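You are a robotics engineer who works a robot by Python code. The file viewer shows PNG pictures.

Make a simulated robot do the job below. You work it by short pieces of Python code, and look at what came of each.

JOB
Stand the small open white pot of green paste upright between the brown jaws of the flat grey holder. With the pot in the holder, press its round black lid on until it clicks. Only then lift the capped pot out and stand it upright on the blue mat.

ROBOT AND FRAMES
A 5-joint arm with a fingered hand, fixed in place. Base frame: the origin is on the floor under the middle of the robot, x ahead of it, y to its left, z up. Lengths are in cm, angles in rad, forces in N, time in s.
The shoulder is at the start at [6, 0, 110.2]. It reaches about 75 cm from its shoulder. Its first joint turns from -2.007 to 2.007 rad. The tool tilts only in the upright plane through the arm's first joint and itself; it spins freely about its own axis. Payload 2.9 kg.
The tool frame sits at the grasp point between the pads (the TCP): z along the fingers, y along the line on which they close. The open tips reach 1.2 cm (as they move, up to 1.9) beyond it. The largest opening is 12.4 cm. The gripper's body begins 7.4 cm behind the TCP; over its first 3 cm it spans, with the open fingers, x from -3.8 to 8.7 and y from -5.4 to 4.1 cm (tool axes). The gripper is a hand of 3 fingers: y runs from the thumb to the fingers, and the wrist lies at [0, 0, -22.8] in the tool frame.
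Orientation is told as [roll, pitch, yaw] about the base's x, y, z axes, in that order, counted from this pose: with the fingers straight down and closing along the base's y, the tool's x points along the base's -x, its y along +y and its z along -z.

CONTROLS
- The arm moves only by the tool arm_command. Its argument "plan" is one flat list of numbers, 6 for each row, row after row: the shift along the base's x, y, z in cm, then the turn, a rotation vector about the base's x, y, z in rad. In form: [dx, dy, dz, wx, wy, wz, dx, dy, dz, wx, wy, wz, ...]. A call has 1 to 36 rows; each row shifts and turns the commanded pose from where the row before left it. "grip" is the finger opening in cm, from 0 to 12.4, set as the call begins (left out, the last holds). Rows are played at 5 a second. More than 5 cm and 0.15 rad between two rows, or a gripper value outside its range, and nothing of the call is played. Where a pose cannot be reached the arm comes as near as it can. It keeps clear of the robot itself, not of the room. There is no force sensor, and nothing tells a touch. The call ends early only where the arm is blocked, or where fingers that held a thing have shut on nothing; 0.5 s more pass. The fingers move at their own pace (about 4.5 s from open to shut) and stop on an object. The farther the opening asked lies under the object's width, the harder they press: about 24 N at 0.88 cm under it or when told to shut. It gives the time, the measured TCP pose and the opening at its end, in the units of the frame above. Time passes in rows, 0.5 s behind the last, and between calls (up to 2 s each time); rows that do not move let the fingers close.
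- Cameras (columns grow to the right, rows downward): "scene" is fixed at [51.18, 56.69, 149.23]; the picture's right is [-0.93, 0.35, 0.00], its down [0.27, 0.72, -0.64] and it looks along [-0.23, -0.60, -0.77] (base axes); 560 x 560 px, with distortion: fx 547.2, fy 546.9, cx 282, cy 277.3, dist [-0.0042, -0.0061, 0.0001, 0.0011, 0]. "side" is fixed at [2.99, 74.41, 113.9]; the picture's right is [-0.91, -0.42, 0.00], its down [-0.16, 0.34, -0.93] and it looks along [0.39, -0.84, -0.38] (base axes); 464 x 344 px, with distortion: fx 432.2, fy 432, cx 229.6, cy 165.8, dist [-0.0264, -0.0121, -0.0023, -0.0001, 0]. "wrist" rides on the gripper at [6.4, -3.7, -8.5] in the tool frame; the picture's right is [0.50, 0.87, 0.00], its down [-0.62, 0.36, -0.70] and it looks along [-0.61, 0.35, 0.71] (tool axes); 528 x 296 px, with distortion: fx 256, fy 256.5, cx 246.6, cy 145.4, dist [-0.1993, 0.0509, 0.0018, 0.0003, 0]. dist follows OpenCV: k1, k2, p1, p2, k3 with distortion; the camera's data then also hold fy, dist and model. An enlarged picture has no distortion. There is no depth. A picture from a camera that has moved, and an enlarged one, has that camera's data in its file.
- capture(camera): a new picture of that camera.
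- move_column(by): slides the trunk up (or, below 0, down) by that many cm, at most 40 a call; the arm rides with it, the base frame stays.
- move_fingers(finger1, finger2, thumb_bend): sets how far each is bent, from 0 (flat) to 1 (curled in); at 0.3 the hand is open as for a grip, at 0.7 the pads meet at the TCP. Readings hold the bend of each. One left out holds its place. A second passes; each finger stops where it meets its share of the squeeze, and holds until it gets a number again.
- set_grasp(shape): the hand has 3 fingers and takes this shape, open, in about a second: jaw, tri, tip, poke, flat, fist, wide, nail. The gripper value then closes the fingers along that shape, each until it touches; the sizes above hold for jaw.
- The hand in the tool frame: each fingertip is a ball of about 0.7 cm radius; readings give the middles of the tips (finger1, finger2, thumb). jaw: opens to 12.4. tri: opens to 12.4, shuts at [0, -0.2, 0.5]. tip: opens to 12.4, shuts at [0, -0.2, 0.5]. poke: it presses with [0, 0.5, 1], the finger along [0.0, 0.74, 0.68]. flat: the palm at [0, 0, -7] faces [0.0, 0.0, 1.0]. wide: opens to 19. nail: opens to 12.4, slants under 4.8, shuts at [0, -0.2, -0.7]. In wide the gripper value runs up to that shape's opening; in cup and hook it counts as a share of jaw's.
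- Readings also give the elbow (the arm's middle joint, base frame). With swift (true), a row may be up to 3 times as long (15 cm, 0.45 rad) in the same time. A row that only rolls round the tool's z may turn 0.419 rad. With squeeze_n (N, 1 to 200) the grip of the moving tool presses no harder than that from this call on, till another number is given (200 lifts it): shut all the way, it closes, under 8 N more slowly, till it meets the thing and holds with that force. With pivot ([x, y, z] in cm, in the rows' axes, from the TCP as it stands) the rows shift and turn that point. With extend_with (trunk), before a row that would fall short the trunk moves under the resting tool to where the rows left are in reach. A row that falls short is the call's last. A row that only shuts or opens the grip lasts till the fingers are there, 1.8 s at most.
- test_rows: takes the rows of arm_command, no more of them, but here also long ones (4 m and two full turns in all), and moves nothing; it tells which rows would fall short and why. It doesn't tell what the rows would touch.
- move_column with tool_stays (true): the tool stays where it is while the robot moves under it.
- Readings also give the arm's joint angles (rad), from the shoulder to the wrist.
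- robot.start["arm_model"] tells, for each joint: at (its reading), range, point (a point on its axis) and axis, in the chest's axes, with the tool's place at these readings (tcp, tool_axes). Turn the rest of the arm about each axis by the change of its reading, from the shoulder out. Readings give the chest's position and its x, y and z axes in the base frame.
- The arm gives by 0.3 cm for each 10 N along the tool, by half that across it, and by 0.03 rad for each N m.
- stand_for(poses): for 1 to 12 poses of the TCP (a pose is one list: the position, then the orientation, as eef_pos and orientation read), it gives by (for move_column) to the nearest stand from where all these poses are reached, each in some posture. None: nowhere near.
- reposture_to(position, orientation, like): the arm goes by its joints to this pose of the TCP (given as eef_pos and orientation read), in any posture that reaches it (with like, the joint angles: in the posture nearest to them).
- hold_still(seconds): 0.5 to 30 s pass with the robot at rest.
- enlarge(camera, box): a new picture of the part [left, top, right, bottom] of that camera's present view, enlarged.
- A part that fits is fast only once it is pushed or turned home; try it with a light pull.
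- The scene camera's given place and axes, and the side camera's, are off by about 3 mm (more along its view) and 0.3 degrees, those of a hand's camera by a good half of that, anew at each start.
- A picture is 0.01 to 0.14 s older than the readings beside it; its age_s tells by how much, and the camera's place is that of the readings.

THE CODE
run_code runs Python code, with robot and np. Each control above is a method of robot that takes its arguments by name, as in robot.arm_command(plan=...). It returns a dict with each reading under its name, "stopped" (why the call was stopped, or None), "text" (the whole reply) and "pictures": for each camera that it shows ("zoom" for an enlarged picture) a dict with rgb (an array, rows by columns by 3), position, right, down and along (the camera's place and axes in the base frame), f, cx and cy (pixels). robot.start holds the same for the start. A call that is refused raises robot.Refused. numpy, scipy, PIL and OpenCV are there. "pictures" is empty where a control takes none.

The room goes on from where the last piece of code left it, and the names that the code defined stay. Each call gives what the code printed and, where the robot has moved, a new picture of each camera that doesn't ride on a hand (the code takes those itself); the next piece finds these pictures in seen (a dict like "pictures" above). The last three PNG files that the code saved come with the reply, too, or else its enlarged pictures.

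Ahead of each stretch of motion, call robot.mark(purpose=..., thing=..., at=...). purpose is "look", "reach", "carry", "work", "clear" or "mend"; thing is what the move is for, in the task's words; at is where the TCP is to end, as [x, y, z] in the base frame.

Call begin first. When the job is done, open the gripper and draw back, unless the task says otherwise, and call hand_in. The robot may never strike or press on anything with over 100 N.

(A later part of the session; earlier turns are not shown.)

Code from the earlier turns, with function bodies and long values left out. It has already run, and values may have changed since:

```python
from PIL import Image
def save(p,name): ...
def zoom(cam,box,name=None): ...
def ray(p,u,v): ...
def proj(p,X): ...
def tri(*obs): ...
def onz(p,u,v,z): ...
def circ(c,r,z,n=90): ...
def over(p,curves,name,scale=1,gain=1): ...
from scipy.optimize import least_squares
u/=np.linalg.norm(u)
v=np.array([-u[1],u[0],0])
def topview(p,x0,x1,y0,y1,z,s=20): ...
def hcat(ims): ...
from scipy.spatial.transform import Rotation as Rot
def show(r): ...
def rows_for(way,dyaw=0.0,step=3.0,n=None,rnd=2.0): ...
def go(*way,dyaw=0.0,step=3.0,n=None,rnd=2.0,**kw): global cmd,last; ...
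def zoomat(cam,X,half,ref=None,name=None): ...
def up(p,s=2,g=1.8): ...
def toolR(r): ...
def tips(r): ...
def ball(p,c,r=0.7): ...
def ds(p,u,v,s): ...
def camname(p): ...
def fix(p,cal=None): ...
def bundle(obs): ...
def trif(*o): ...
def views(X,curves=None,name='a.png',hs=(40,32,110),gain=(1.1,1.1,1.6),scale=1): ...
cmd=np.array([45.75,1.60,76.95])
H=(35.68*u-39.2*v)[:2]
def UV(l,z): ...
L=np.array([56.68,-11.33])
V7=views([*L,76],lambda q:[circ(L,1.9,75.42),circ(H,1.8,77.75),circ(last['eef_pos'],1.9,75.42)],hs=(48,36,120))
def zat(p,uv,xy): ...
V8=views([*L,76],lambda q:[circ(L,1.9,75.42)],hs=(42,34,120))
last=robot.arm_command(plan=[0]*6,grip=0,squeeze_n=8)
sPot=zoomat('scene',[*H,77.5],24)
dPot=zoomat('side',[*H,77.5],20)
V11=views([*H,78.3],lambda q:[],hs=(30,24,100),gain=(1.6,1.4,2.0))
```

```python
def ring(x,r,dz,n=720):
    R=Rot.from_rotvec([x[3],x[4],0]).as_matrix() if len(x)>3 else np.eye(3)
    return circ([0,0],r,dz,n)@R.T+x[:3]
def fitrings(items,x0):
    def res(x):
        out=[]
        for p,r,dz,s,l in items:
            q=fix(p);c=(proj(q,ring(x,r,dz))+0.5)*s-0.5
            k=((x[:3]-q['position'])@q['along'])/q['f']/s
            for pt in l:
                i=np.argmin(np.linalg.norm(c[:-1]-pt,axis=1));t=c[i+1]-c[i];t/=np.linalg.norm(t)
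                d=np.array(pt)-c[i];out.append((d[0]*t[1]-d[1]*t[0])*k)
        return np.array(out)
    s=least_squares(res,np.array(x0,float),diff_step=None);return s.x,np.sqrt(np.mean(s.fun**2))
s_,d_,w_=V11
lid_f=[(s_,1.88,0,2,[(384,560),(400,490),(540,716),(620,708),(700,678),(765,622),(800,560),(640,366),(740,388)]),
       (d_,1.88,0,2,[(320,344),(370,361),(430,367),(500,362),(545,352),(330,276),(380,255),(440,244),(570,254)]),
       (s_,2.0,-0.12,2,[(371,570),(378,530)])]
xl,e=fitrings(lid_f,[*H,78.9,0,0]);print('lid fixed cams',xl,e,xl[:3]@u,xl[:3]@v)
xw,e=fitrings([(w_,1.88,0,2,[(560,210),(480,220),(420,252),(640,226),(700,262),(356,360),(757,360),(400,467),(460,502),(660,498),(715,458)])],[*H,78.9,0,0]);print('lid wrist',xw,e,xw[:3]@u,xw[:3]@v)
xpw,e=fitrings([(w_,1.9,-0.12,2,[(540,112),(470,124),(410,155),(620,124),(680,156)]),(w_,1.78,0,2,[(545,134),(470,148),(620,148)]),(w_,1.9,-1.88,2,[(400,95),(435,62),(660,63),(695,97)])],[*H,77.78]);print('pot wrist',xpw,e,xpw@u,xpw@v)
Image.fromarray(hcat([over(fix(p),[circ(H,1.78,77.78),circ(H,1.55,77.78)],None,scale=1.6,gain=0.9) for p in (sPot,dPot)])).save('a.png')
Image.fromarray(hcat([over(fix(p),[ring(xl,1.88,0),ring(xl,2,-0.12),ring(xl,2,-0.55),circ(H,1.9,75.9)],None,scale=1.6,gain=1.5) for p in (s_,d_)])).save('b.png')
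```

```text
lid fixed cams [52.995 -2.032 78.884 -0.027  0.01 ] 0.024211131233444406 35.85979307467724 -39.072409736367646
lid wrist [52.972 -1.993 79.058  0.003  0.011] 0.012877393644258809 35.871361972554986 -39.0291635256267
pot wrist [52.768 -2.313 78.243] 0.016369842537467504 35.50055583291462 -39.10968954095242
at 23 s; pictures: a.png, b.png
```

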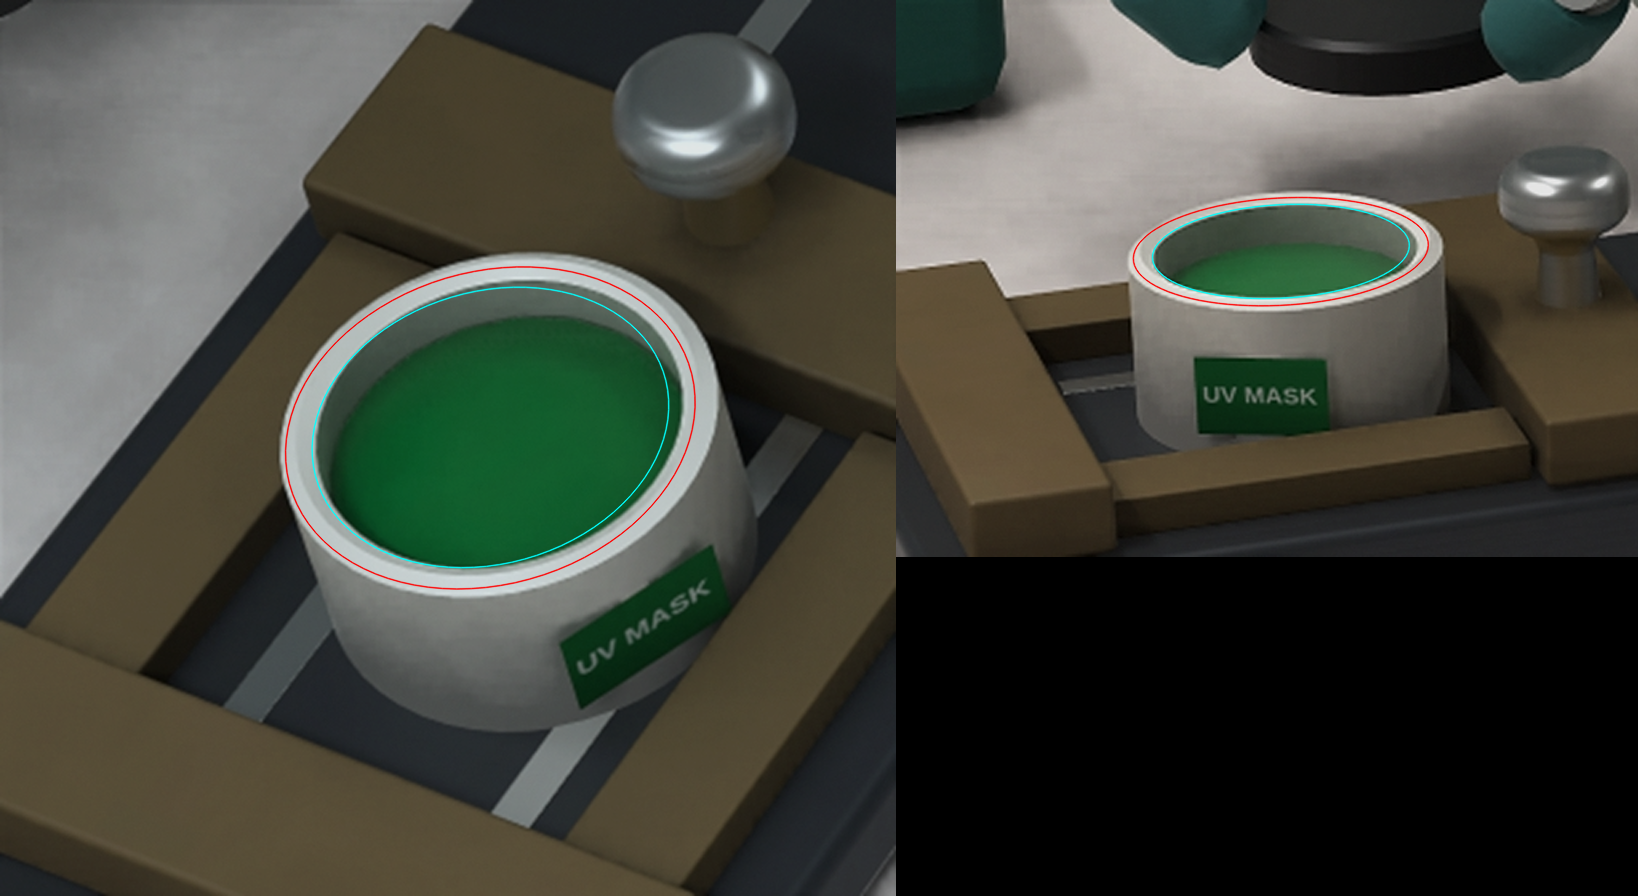

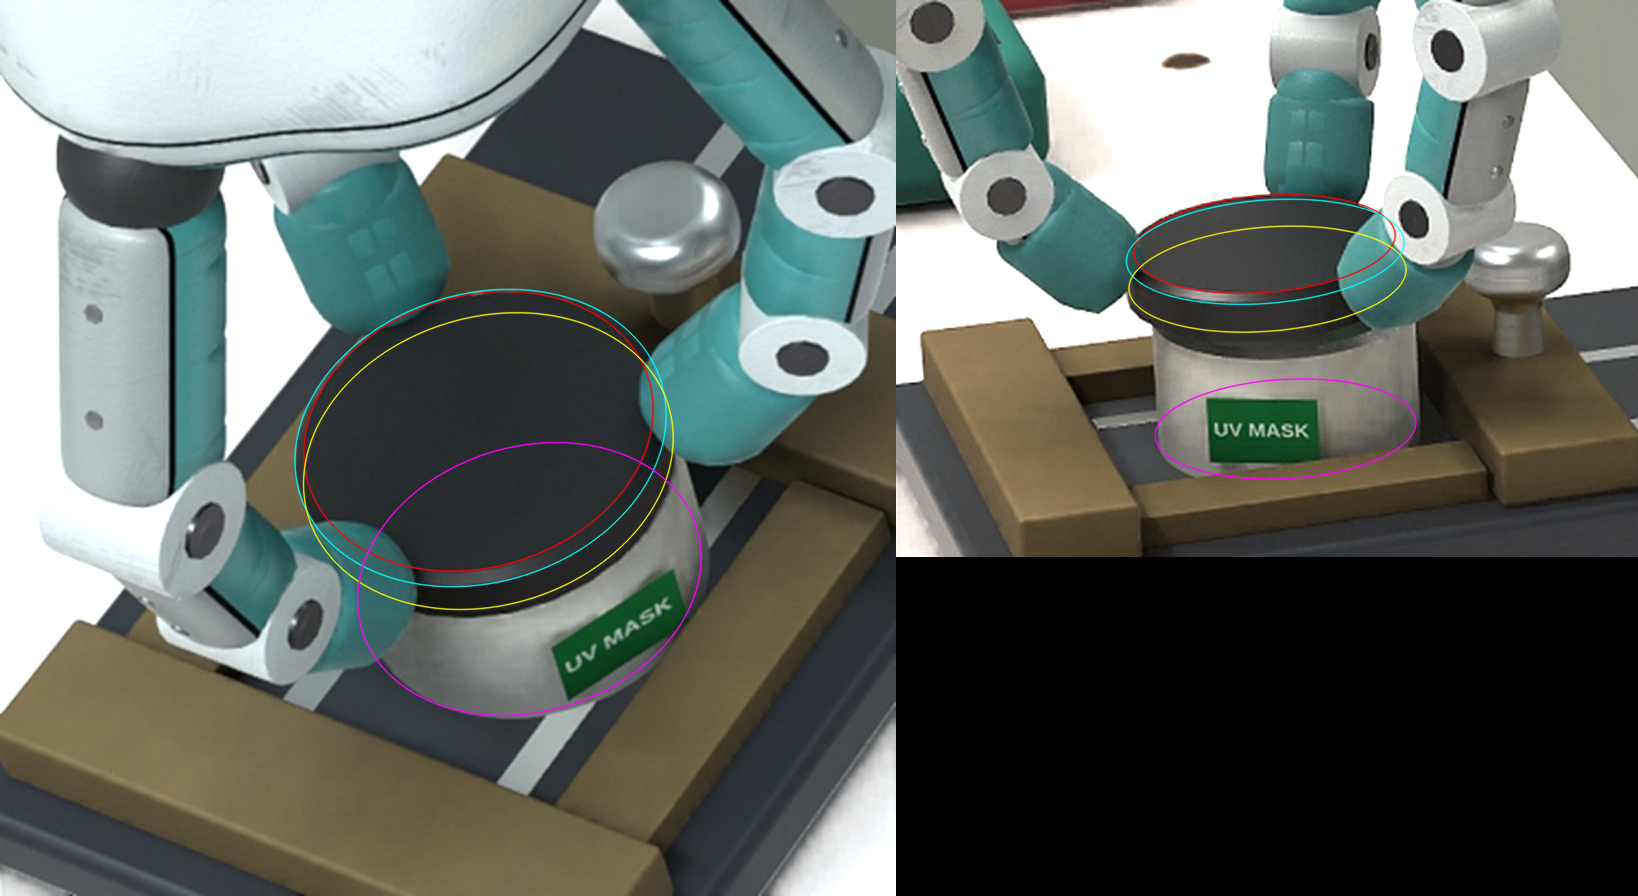

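```python
xp,e=fitrings([(sPot,1.9,-0.12,1.6,[(280,455),(460,598),(722,400),(600,555),(340,560)]),(sPot,1.8,0,1.6,[(520,256)]),(dPot,1.9,-0.12,1.6,[(1128-896,262),(1443-896,247),(1280-896,311)]),(dPot,1.8,0,1.6,[(1295-896,192)])],[*H,77.78]);print('pot',xp,e)
d=xp[:2]-xl[:2];print(d)
assert np.linalg.norm(d)<0.4
T=cmd[:2]+d
go([*T,79.55],[*T,79.15],n=5,rnd=0.15)
r12=last
V12=views([*H,78.3],lambda q:[circ(xp,1.88,78.4)],hs=(30,24,100),gain=(1.6,1.4,2.0))
```

```text
pot [52.879 -2.268 77.875] 0.02706191678930448
[-0.116 -0.237]
{'stopped': None, 't': 24.1, 'eef_pos': [52.68, -2.37, 79.33], 'orientation': [-0.001, 0.002, 0.268], 'gripper_width': 3.66, 'bend': [0.59, 0.58, 0.59], 'fingertips': [[2.12, 1.18, 0.35], [-2.25, 1.33, 0.42], [0.05, -2.33, 0.4]], 'joint angles': [0.054, 1.052, 0.0, 1.201, 0.0, 0.89, -1.892], 'chest position': [0.12, 0.14, 102.13]}
cmd [52.843 -2.486 79.15 ]
at 24 s; pictures: scene, side, a.png, b.png, c.png
```

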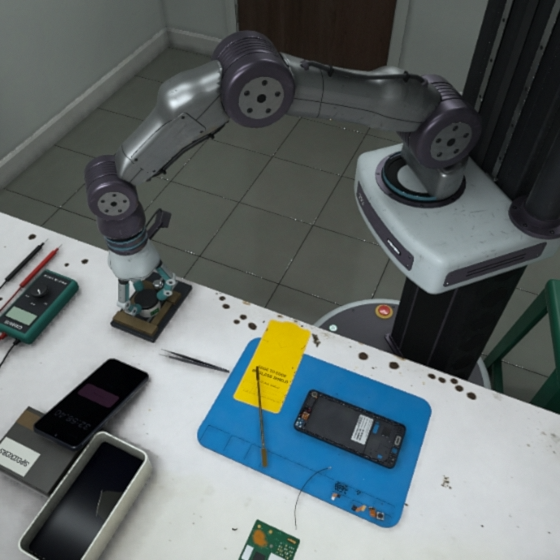

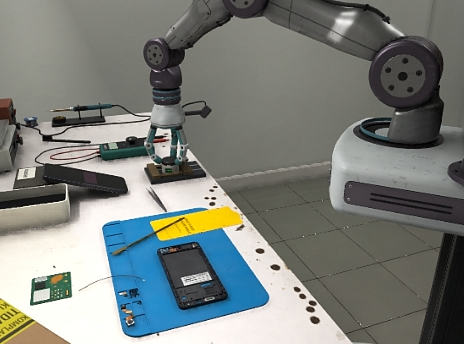

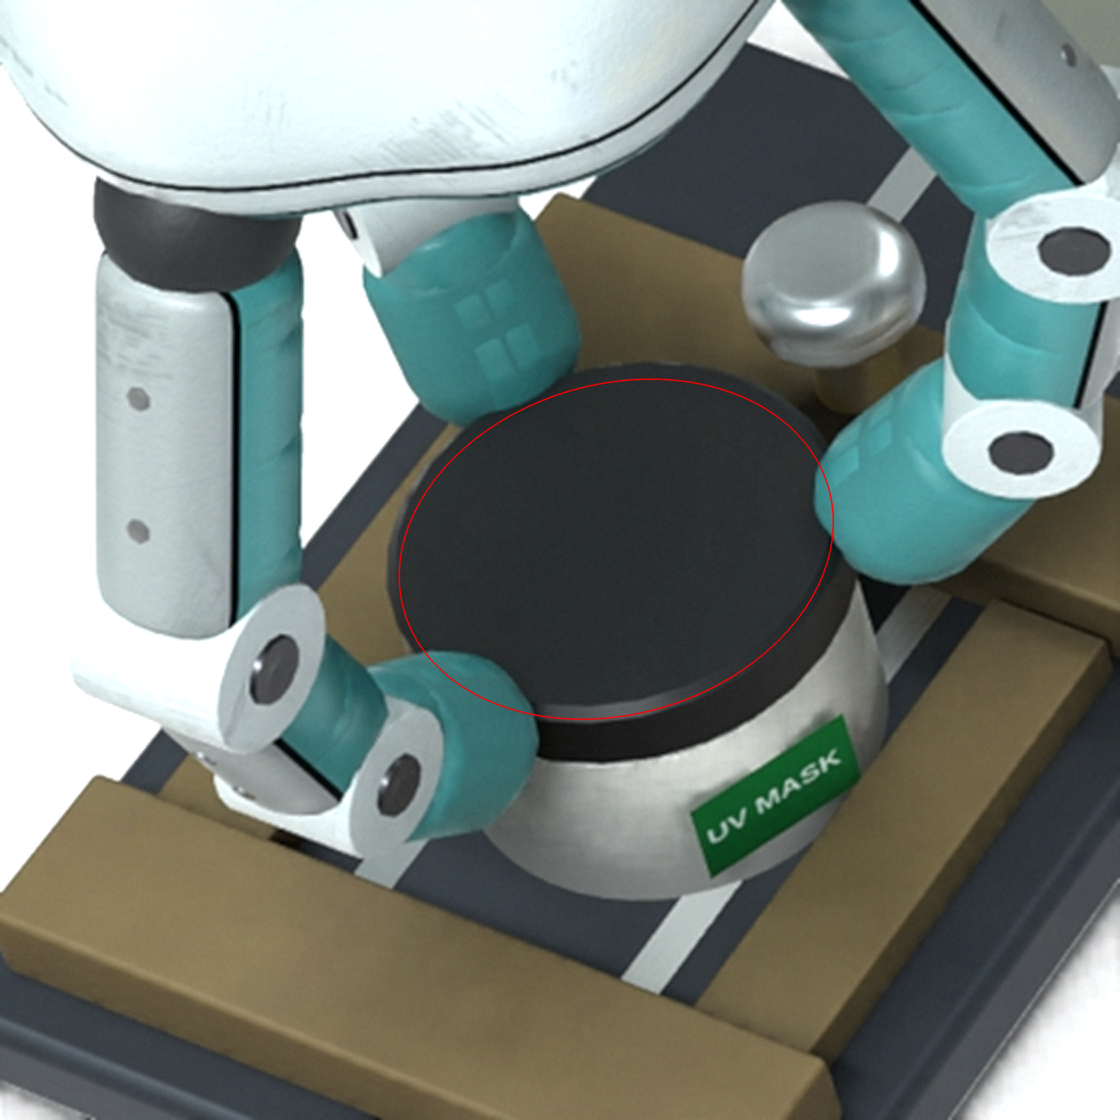

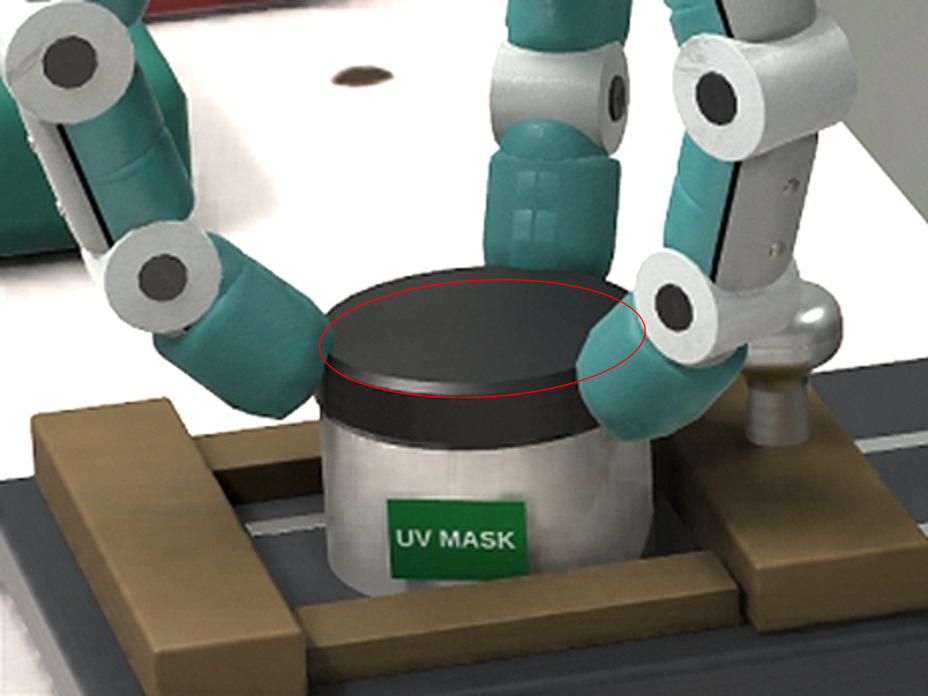

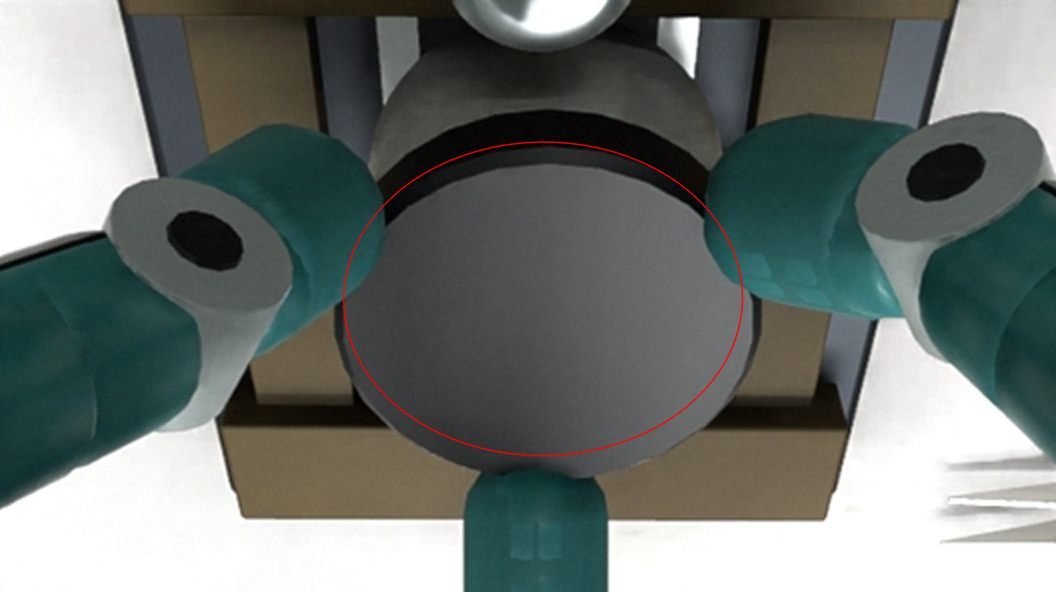

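```python
robot.mark(purpose='work',thing='round black lid',at=[*T,79.0])
go([*T,78.2],n=6,squeeze_n=18)
r13=last
V13=views([*H,78.3],lambda q:[circ(xp,1.88,78.4)],hs=(30,24,100),gain=(1.6,1.4,2.0))
```

```text
{'stopped': None, 't': 25.6, 'eef_pos': [52.68, -2.4, 78.94], 'orientation': [-0.003, -0.004, 0.268], 'gripper_width': 3.75, 'bend': [0.6, 0.59, 0.59], 'fingertips': [[2.0, 1.2, 0.42], [-2.25, 1.33, 0.42], [0.01, -2.08, 0.37]], 'joint angles': [0.054, 1.066, 0.0, 1.196, 0.0, 0.878, -1.892], 'chest position': [-0.21, 0.07, 102.19]}
cmd [52.843 -2.486 78.2  ]
at 26 s; pictures: scene, side, a.png, b.png, c.png
```

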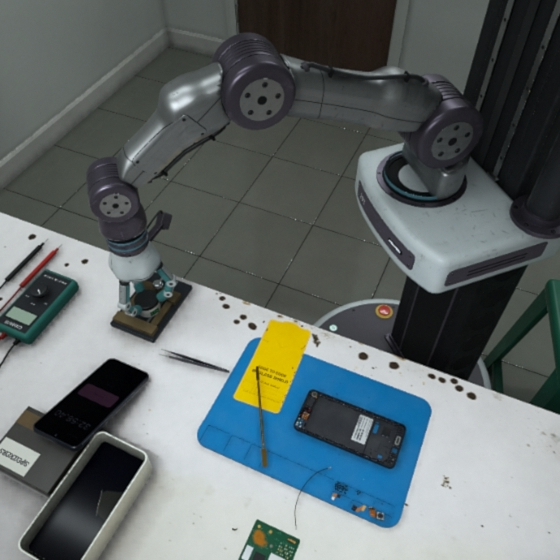

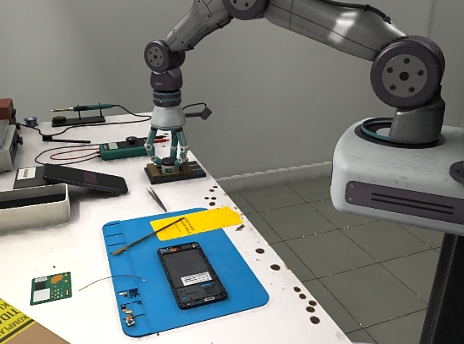

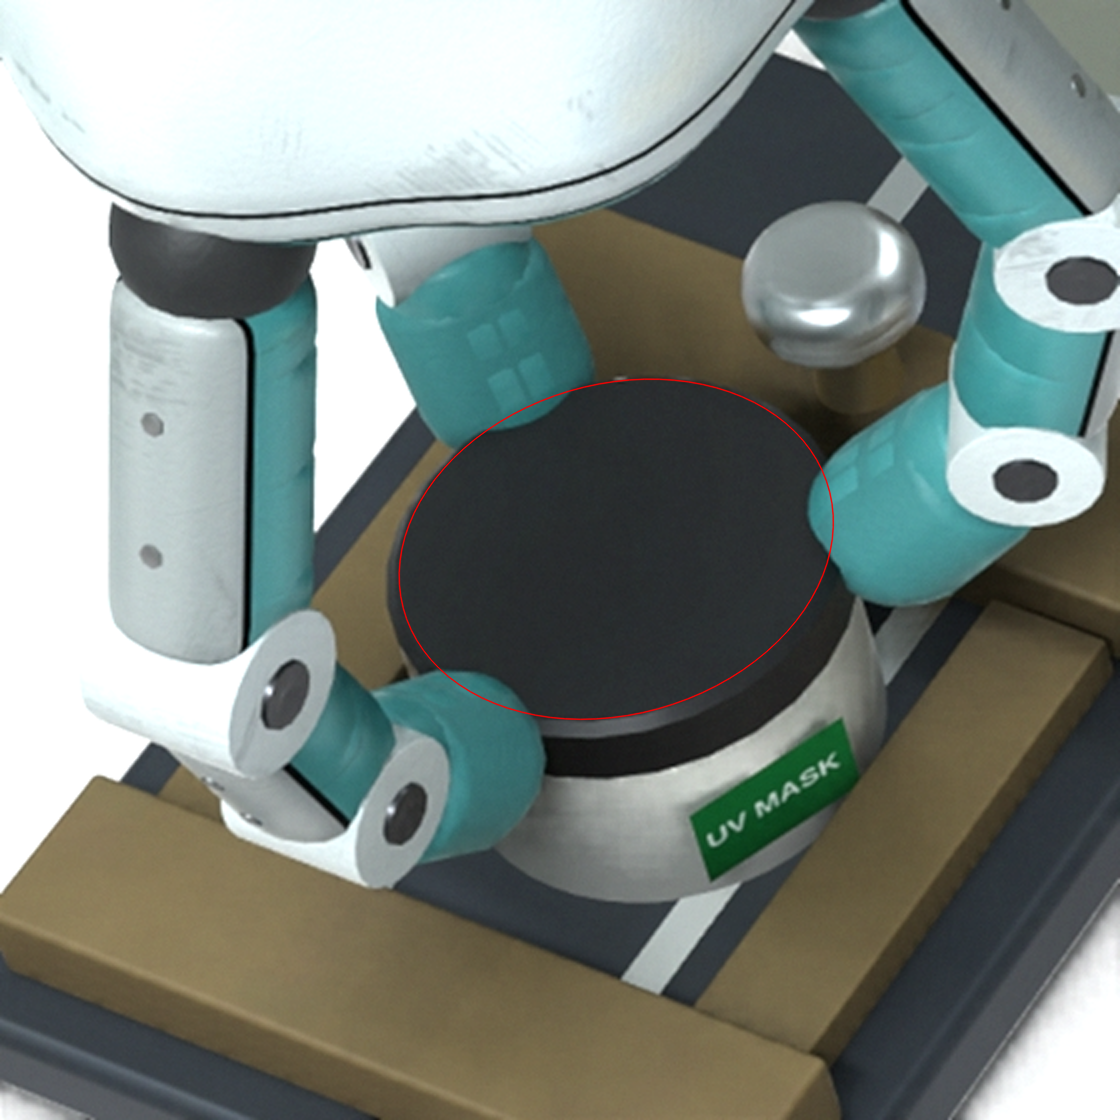

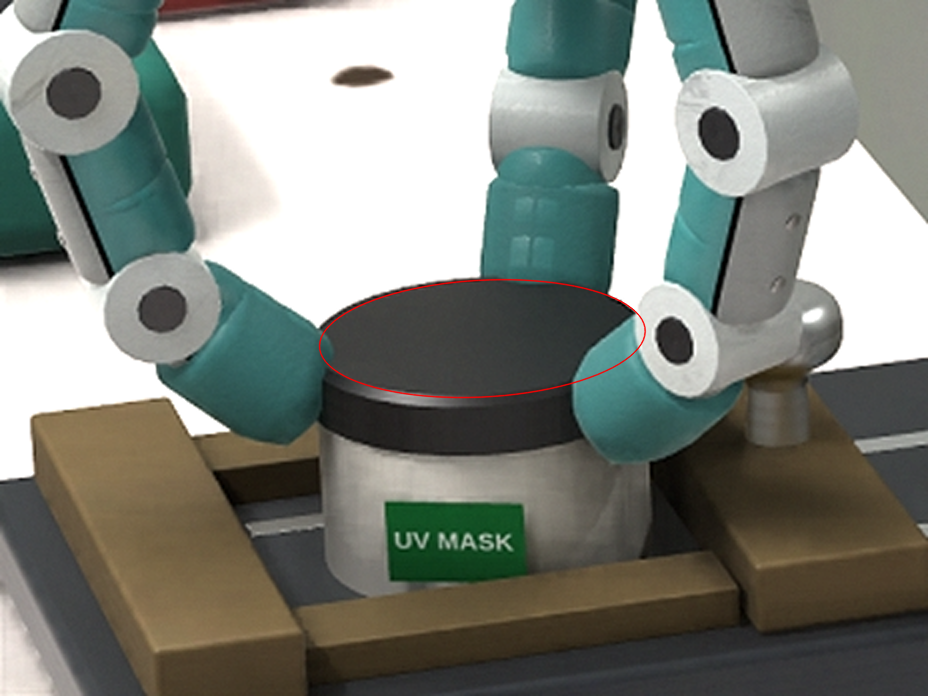

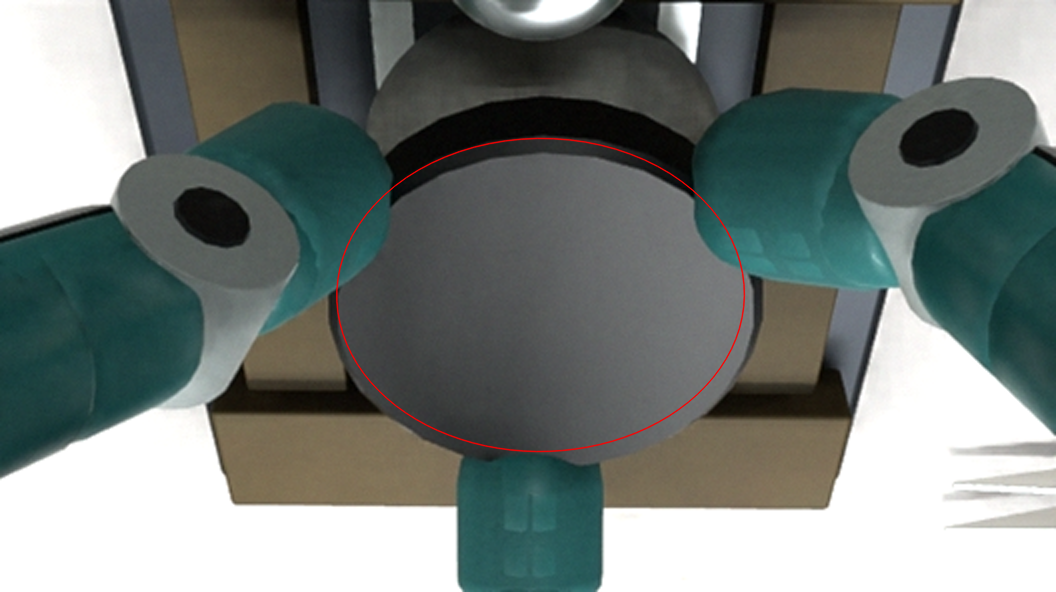

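```python
go([*T,77.75],n=3)
dA=zoomat('side',[*H,78.3],24)
go([*T,79.5],n=6)
r14=last
V14=views([*H,78.3],lambda q:[circ(xp,1.88,78.4)],hs=(30,24,100),gain=(1.6,1.4,2.0))
Image.fromarray(hcat([over(fix(p),[circ(xp,1.88,78.4)],None,scale=2,gain=1.4) for p in (dA,V14[1])])).save('b.png')
```

```text
{'stopped': None, 't': 26.4, 'eef_pos': [52.69, -2.39, 78.9], 'orientation': [-0.004, -0.006, 0.268], 'gripper_width': 3.75, 'bend': [0.6, 0.59, 0.59], 'fingertips': [[2.0, 1.2, 0.42], [-2.25, 1.33, 0.42], [0.0, -2.08, 0.31]], 'joint angles': [0.054, 1.068, 0.0, 1.196, 0.0, 0.874, -1.892], 'chest position': [-0.24, 0.09, 102.19]}
cmd [52.843 -2.486 77.75 ]
{'stopped': None, 't': 28.1, 'eef_pos': [52.8, -2.33, 79.64], 'orientation': [0.001, 0.002, 0.267], 'gripper_width': 3.36, 'bend': [0.62, 0.61, 0.61], 'fingertips': [[1.67, 0.9, 0.31], [-1.89, 1.02, 0.36], [-0.02, -1.8, 0.24]], 'joint angles': [0.054, 1.051, 0.0, 1.194, 0.0, 0.899, -1.892], 'chest position': [0.05, 0.14, 102.19]}
cmd [52.843 -2.486 79.5  ]
at 28 s; pictures: scene, side, a.png, c.png, b.png
```

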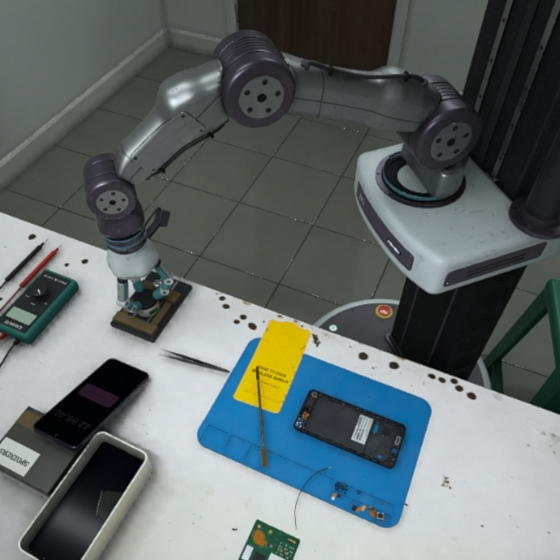

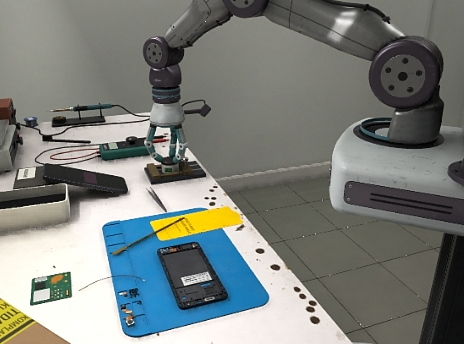

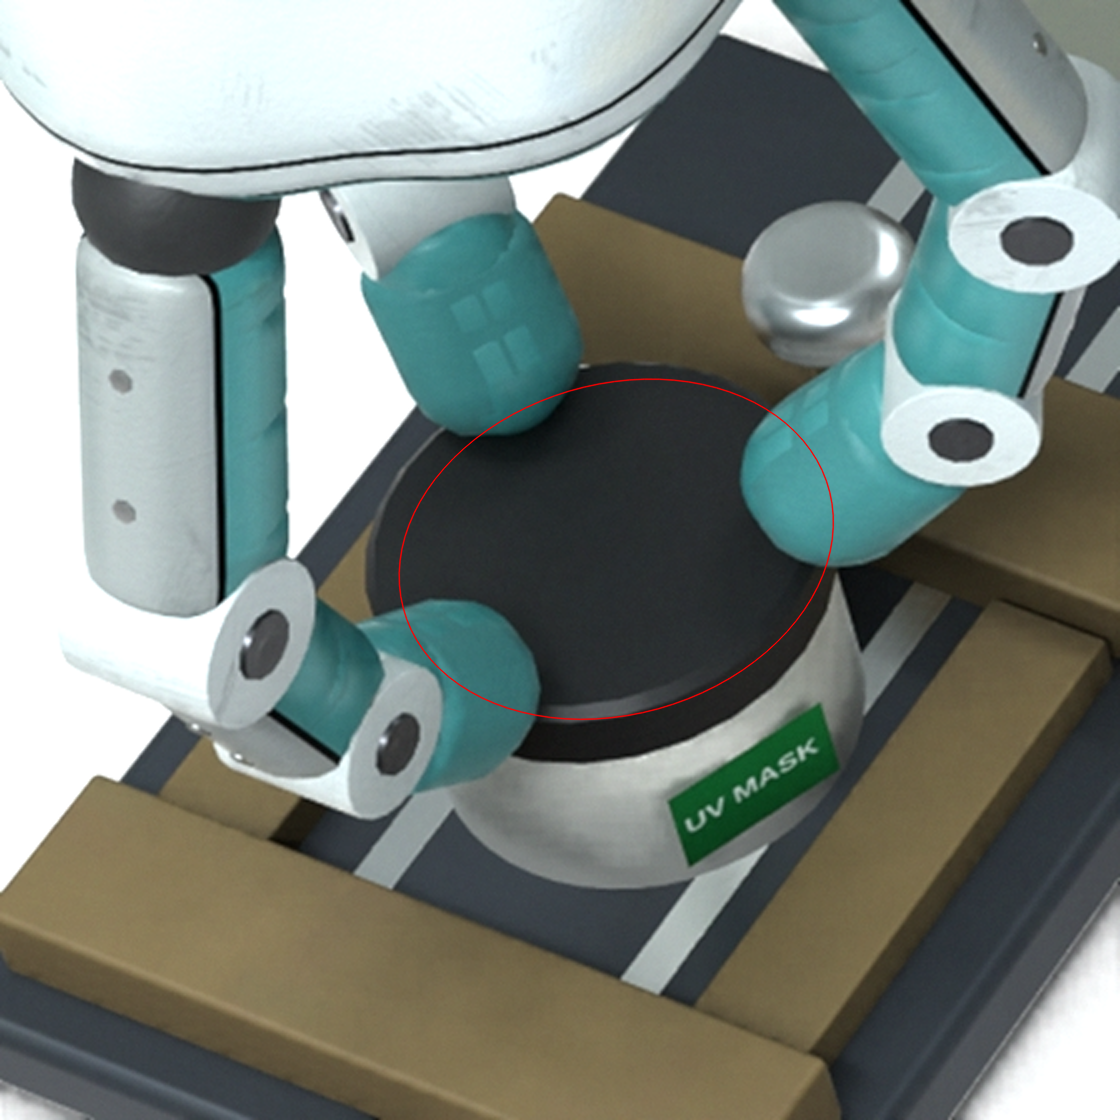

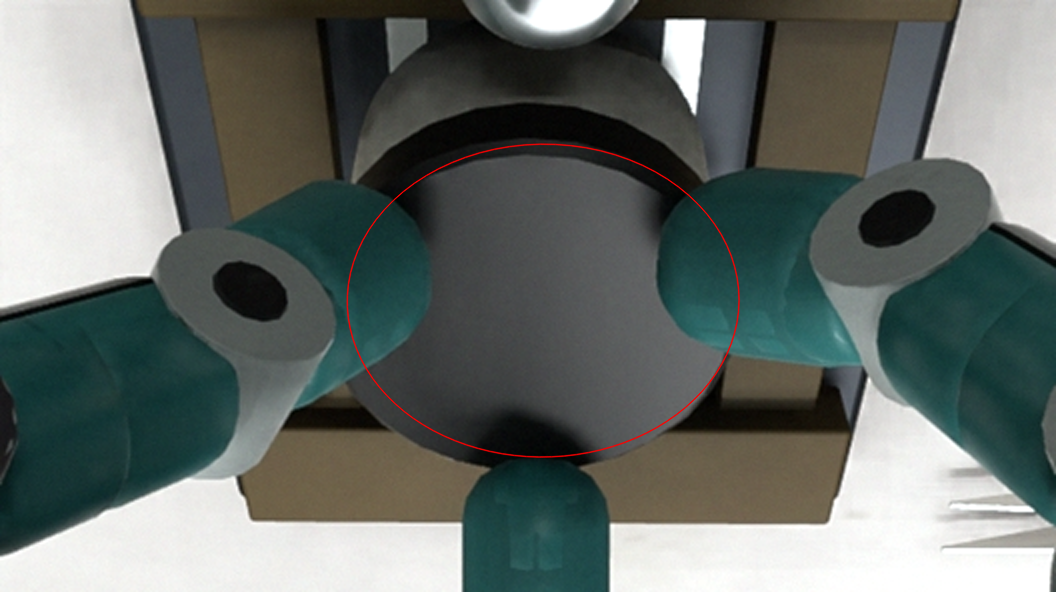

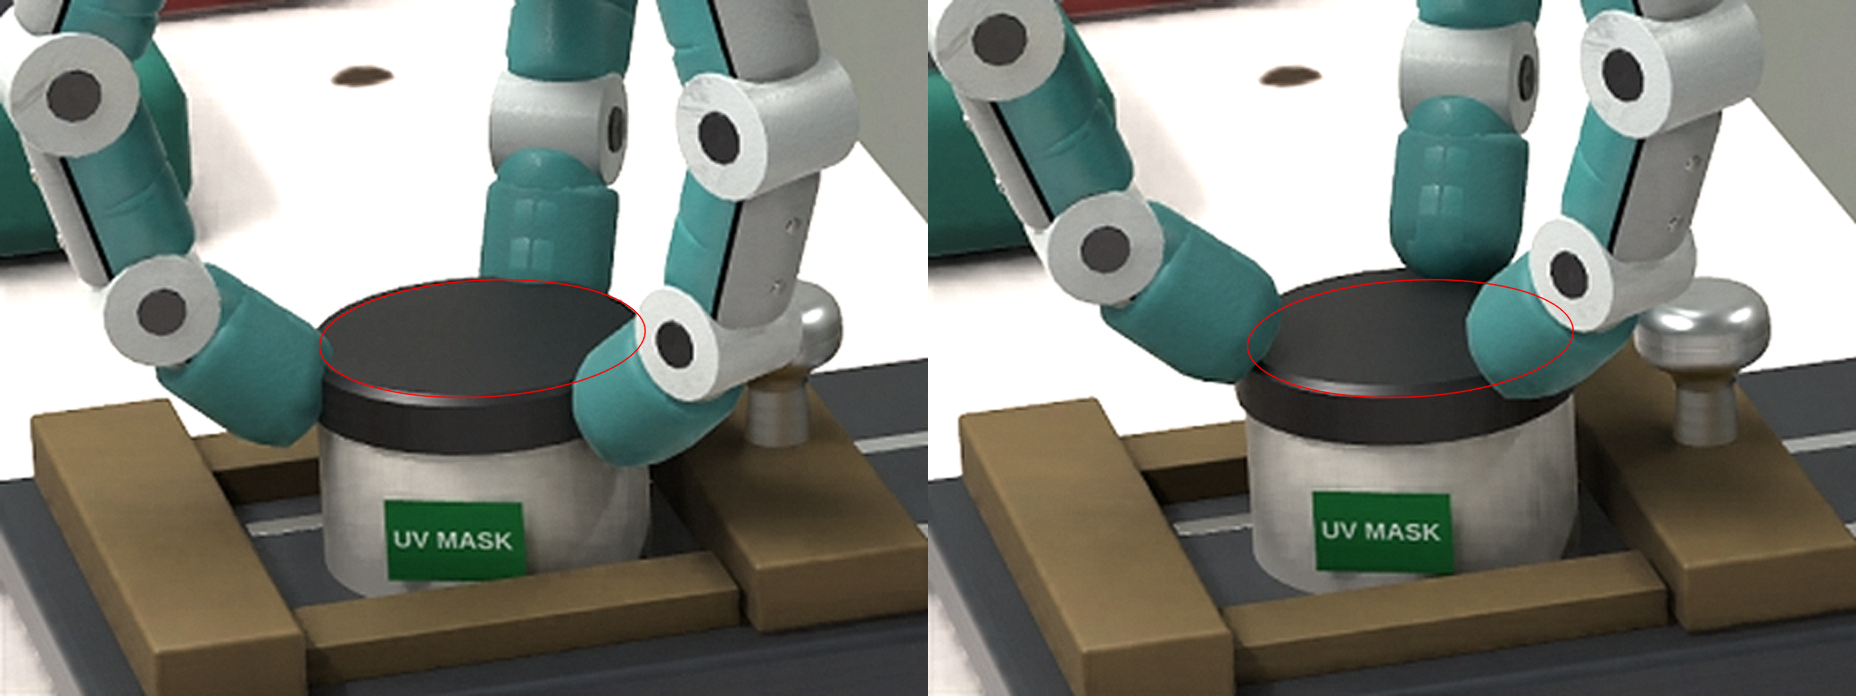

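```python
s_,d_,w_=V14
xl2,e=fitrings([(s_,1.88,0,2,[(560,707),(620,703),(690,680),(760,625),(630,366),(730,385)]),(s_,2.0,-0.12,2,[(365,570),(372,525)]),
  (d_,1.88,0,2,[(1310-928,378),(1380-928,384),(1440-928,381),(1300-928,286),(1390-928,269)])],[*H,78.4]);print(xl2,e,xl2@u,xl2@v)
T2=xl2[:2]-np.array([0.0,0.17]);print(T2)
assert np.linalg.norm(T2-T)<0.4
robot.mark(purpose='reach',thing='capped pot',at=[*T2,78.95])
last=robot.arm_command(plan=[0]*6,grip=4.7);show(last)
go([*T2,78.9],n=3)
V15=views([*H,78.3],lambda q:[circ(xl2,1.88,xl2[2])],hs=(30,24,100),gain=(1.6,1.4,2.0))
```

```text
[53.026 -2.388 78.487] 0.016161692004998833 35.62869363173557 -39.345970919237345
[53.026 -2.558]
{'stopped': None, 't': 29.4, 'eef_pos': [52.9, -2.38, 79.45], 'orientation': [0.001, 0.004, 0.267], 'gripper_width': 4.69, 'bend': [0.54, 0.55, 0.55], 'fingertips': [[2.68, 1.52, 0.49], [-2.66, 1.53, 0.48], [0.08, -3.09, 0.51]], 'joint angles': [0.052, 1.052, 0.0, 1.196, 0.0, 0.897, -1.89], 'chest position': [0.1, 0.14, 102.19]}
{'stopped': None, 't': 30.4, 'eef_pos': [53.07, -2.48, 78.8], 'orientation': [0.001, 0.004, 0.267], 'gripper_width': 4.62, 'bend': [0.55, 0.55, 0.55], 'fingertips': [[2.57, 1.55, 0.57], [-2.66, 1.53, 0.48], [0.03, -3.03, 0.55]], 'joint angles': [0.056, 1.072, 0.0, 1.178, 0.0, 0.895, -1.894], 'chest position': [0.14, 0.06, 102.12]}
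cmd [53.026 -2.558 78.9  ]
at 30 s; pictures: scene, side, a.png, b.png, c.png
```

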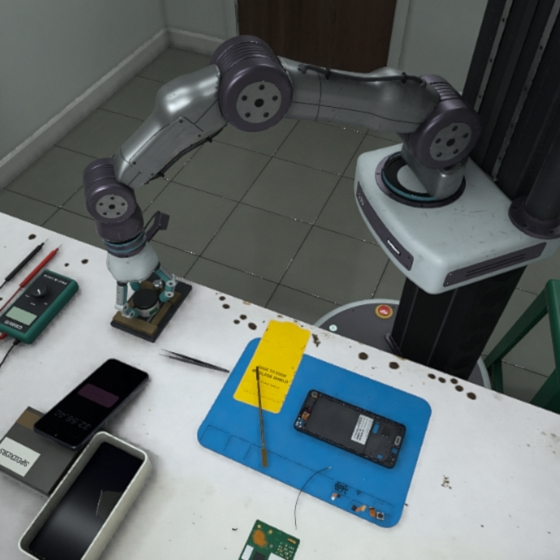

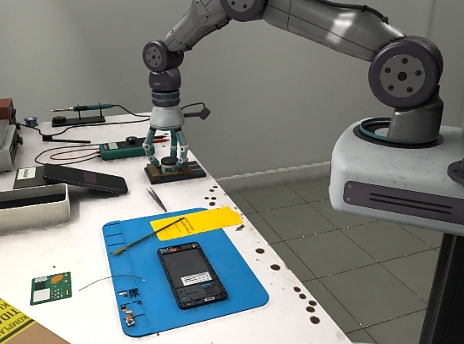

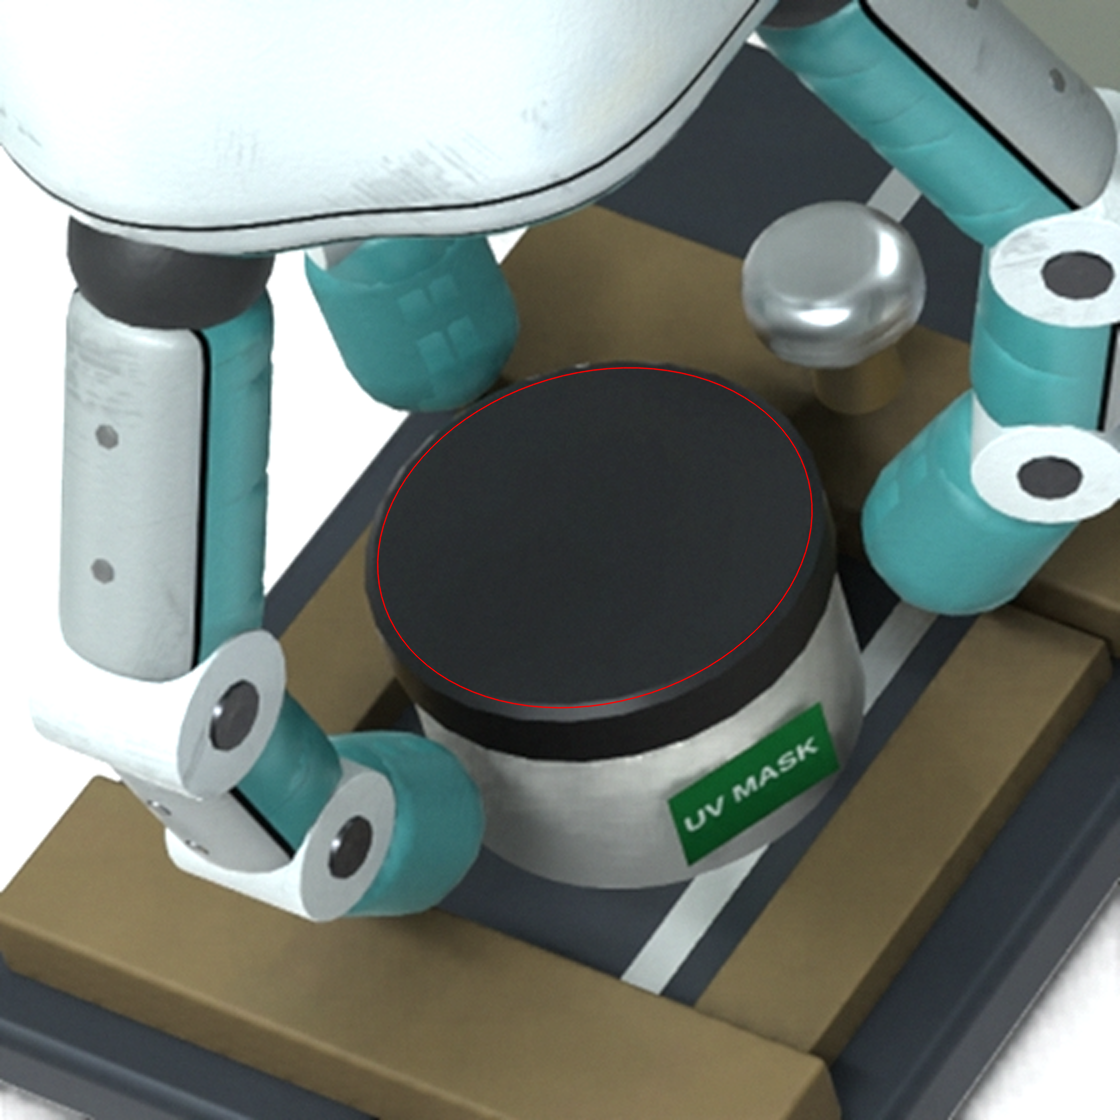

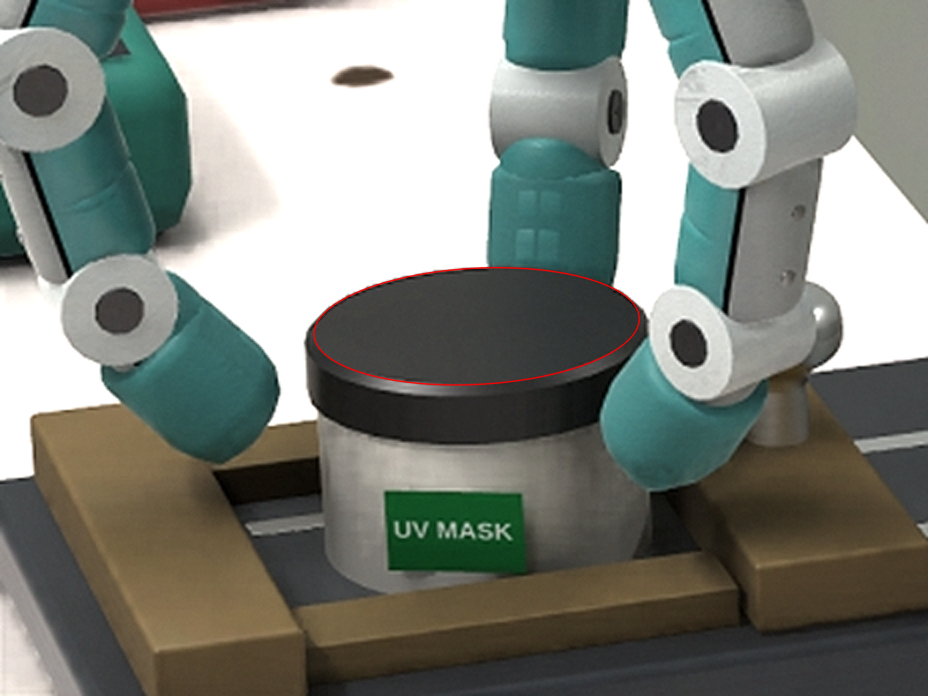

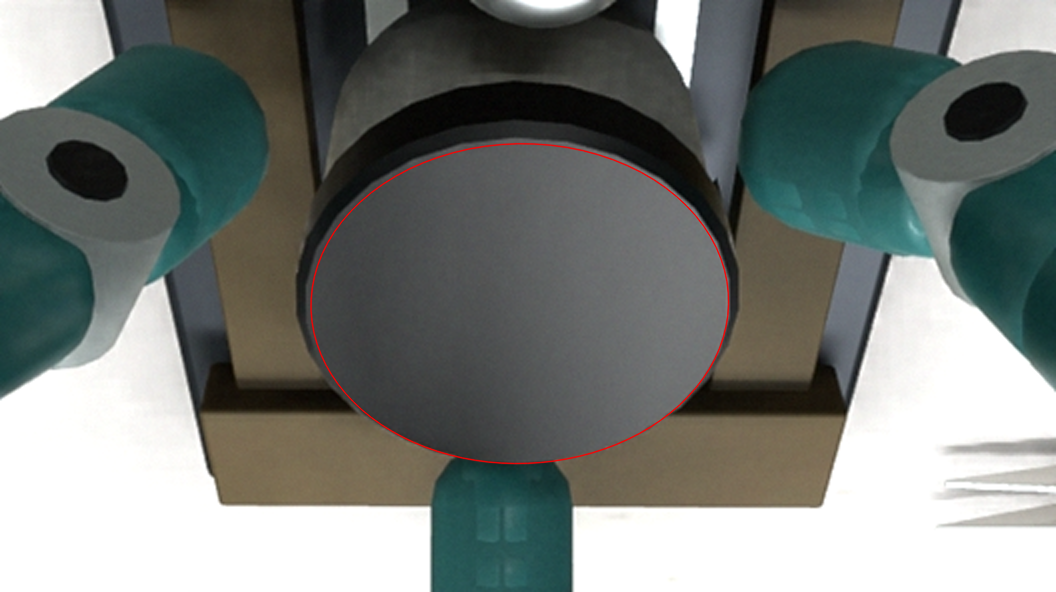

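```python
robot.mark(purpose='work',thing='round black lid',at=[*T2,79.5])
last=robot.arm_command(plan=[0]*6,grip=0,squeeze_n=4);show(last)
dB=zoomat('side',[*H,78.3],24)
go([*T2,79.45],n=3)
V16=views([*H,78.3],lambda q:[circ(xl2,1.88,xl2[2])],hs=(30,24,100),gain=(1.6,1.4,2.0))
Image.fromarray(hcat([over(fix(p),[circ(xl2,1.88,xl2[2])],None,scale=2,gain=1.4) for p in (dB,V16[1])])).save('b.png')
```

```text
{'stopped': None, 't': 31.5, 'eef_pos': [53.07, -2.46, 78.77], 'orientation': [0.001, 0.004, 0.267], 'gripper_width': 3.51, 'bend': [0.58, 0.58, 0.59], 'fingertips': [[2.25, 1.37, 0.52], [-2.13, 1.23, 0.52], [0.05, -2.43, 0.56]], 'joint angles': [0.054, 1.073, 0.0, 1.178, 0.0, 0.894, -1.894], 'chest position': [0.14, 0.06, 102.12]}
{'stopped': None, 't': 32.4, 'eef_pos': [52.85, -2.49, 79.42], 'orientation': [0.001, 0.004, 0.267], 'gripper_width': 3.51, 'bend': [0.58, 0.58, 0.59], 'fingertips': [[2.25, 1.37, 0.52], [-2.13, 1.23, 0.52], [0.05, -2.43, 0.56]], 'joint angles': [0.056, 1.052, 0.0, 1.194, 0.0, 0.897, -1.894], 'chest position': [0.13, 0.06, 102.12]}
cmd [53.026 -2.558 79.45 ]
at 32 s; pictures: scene, side, a.png, c.png, b.png
```

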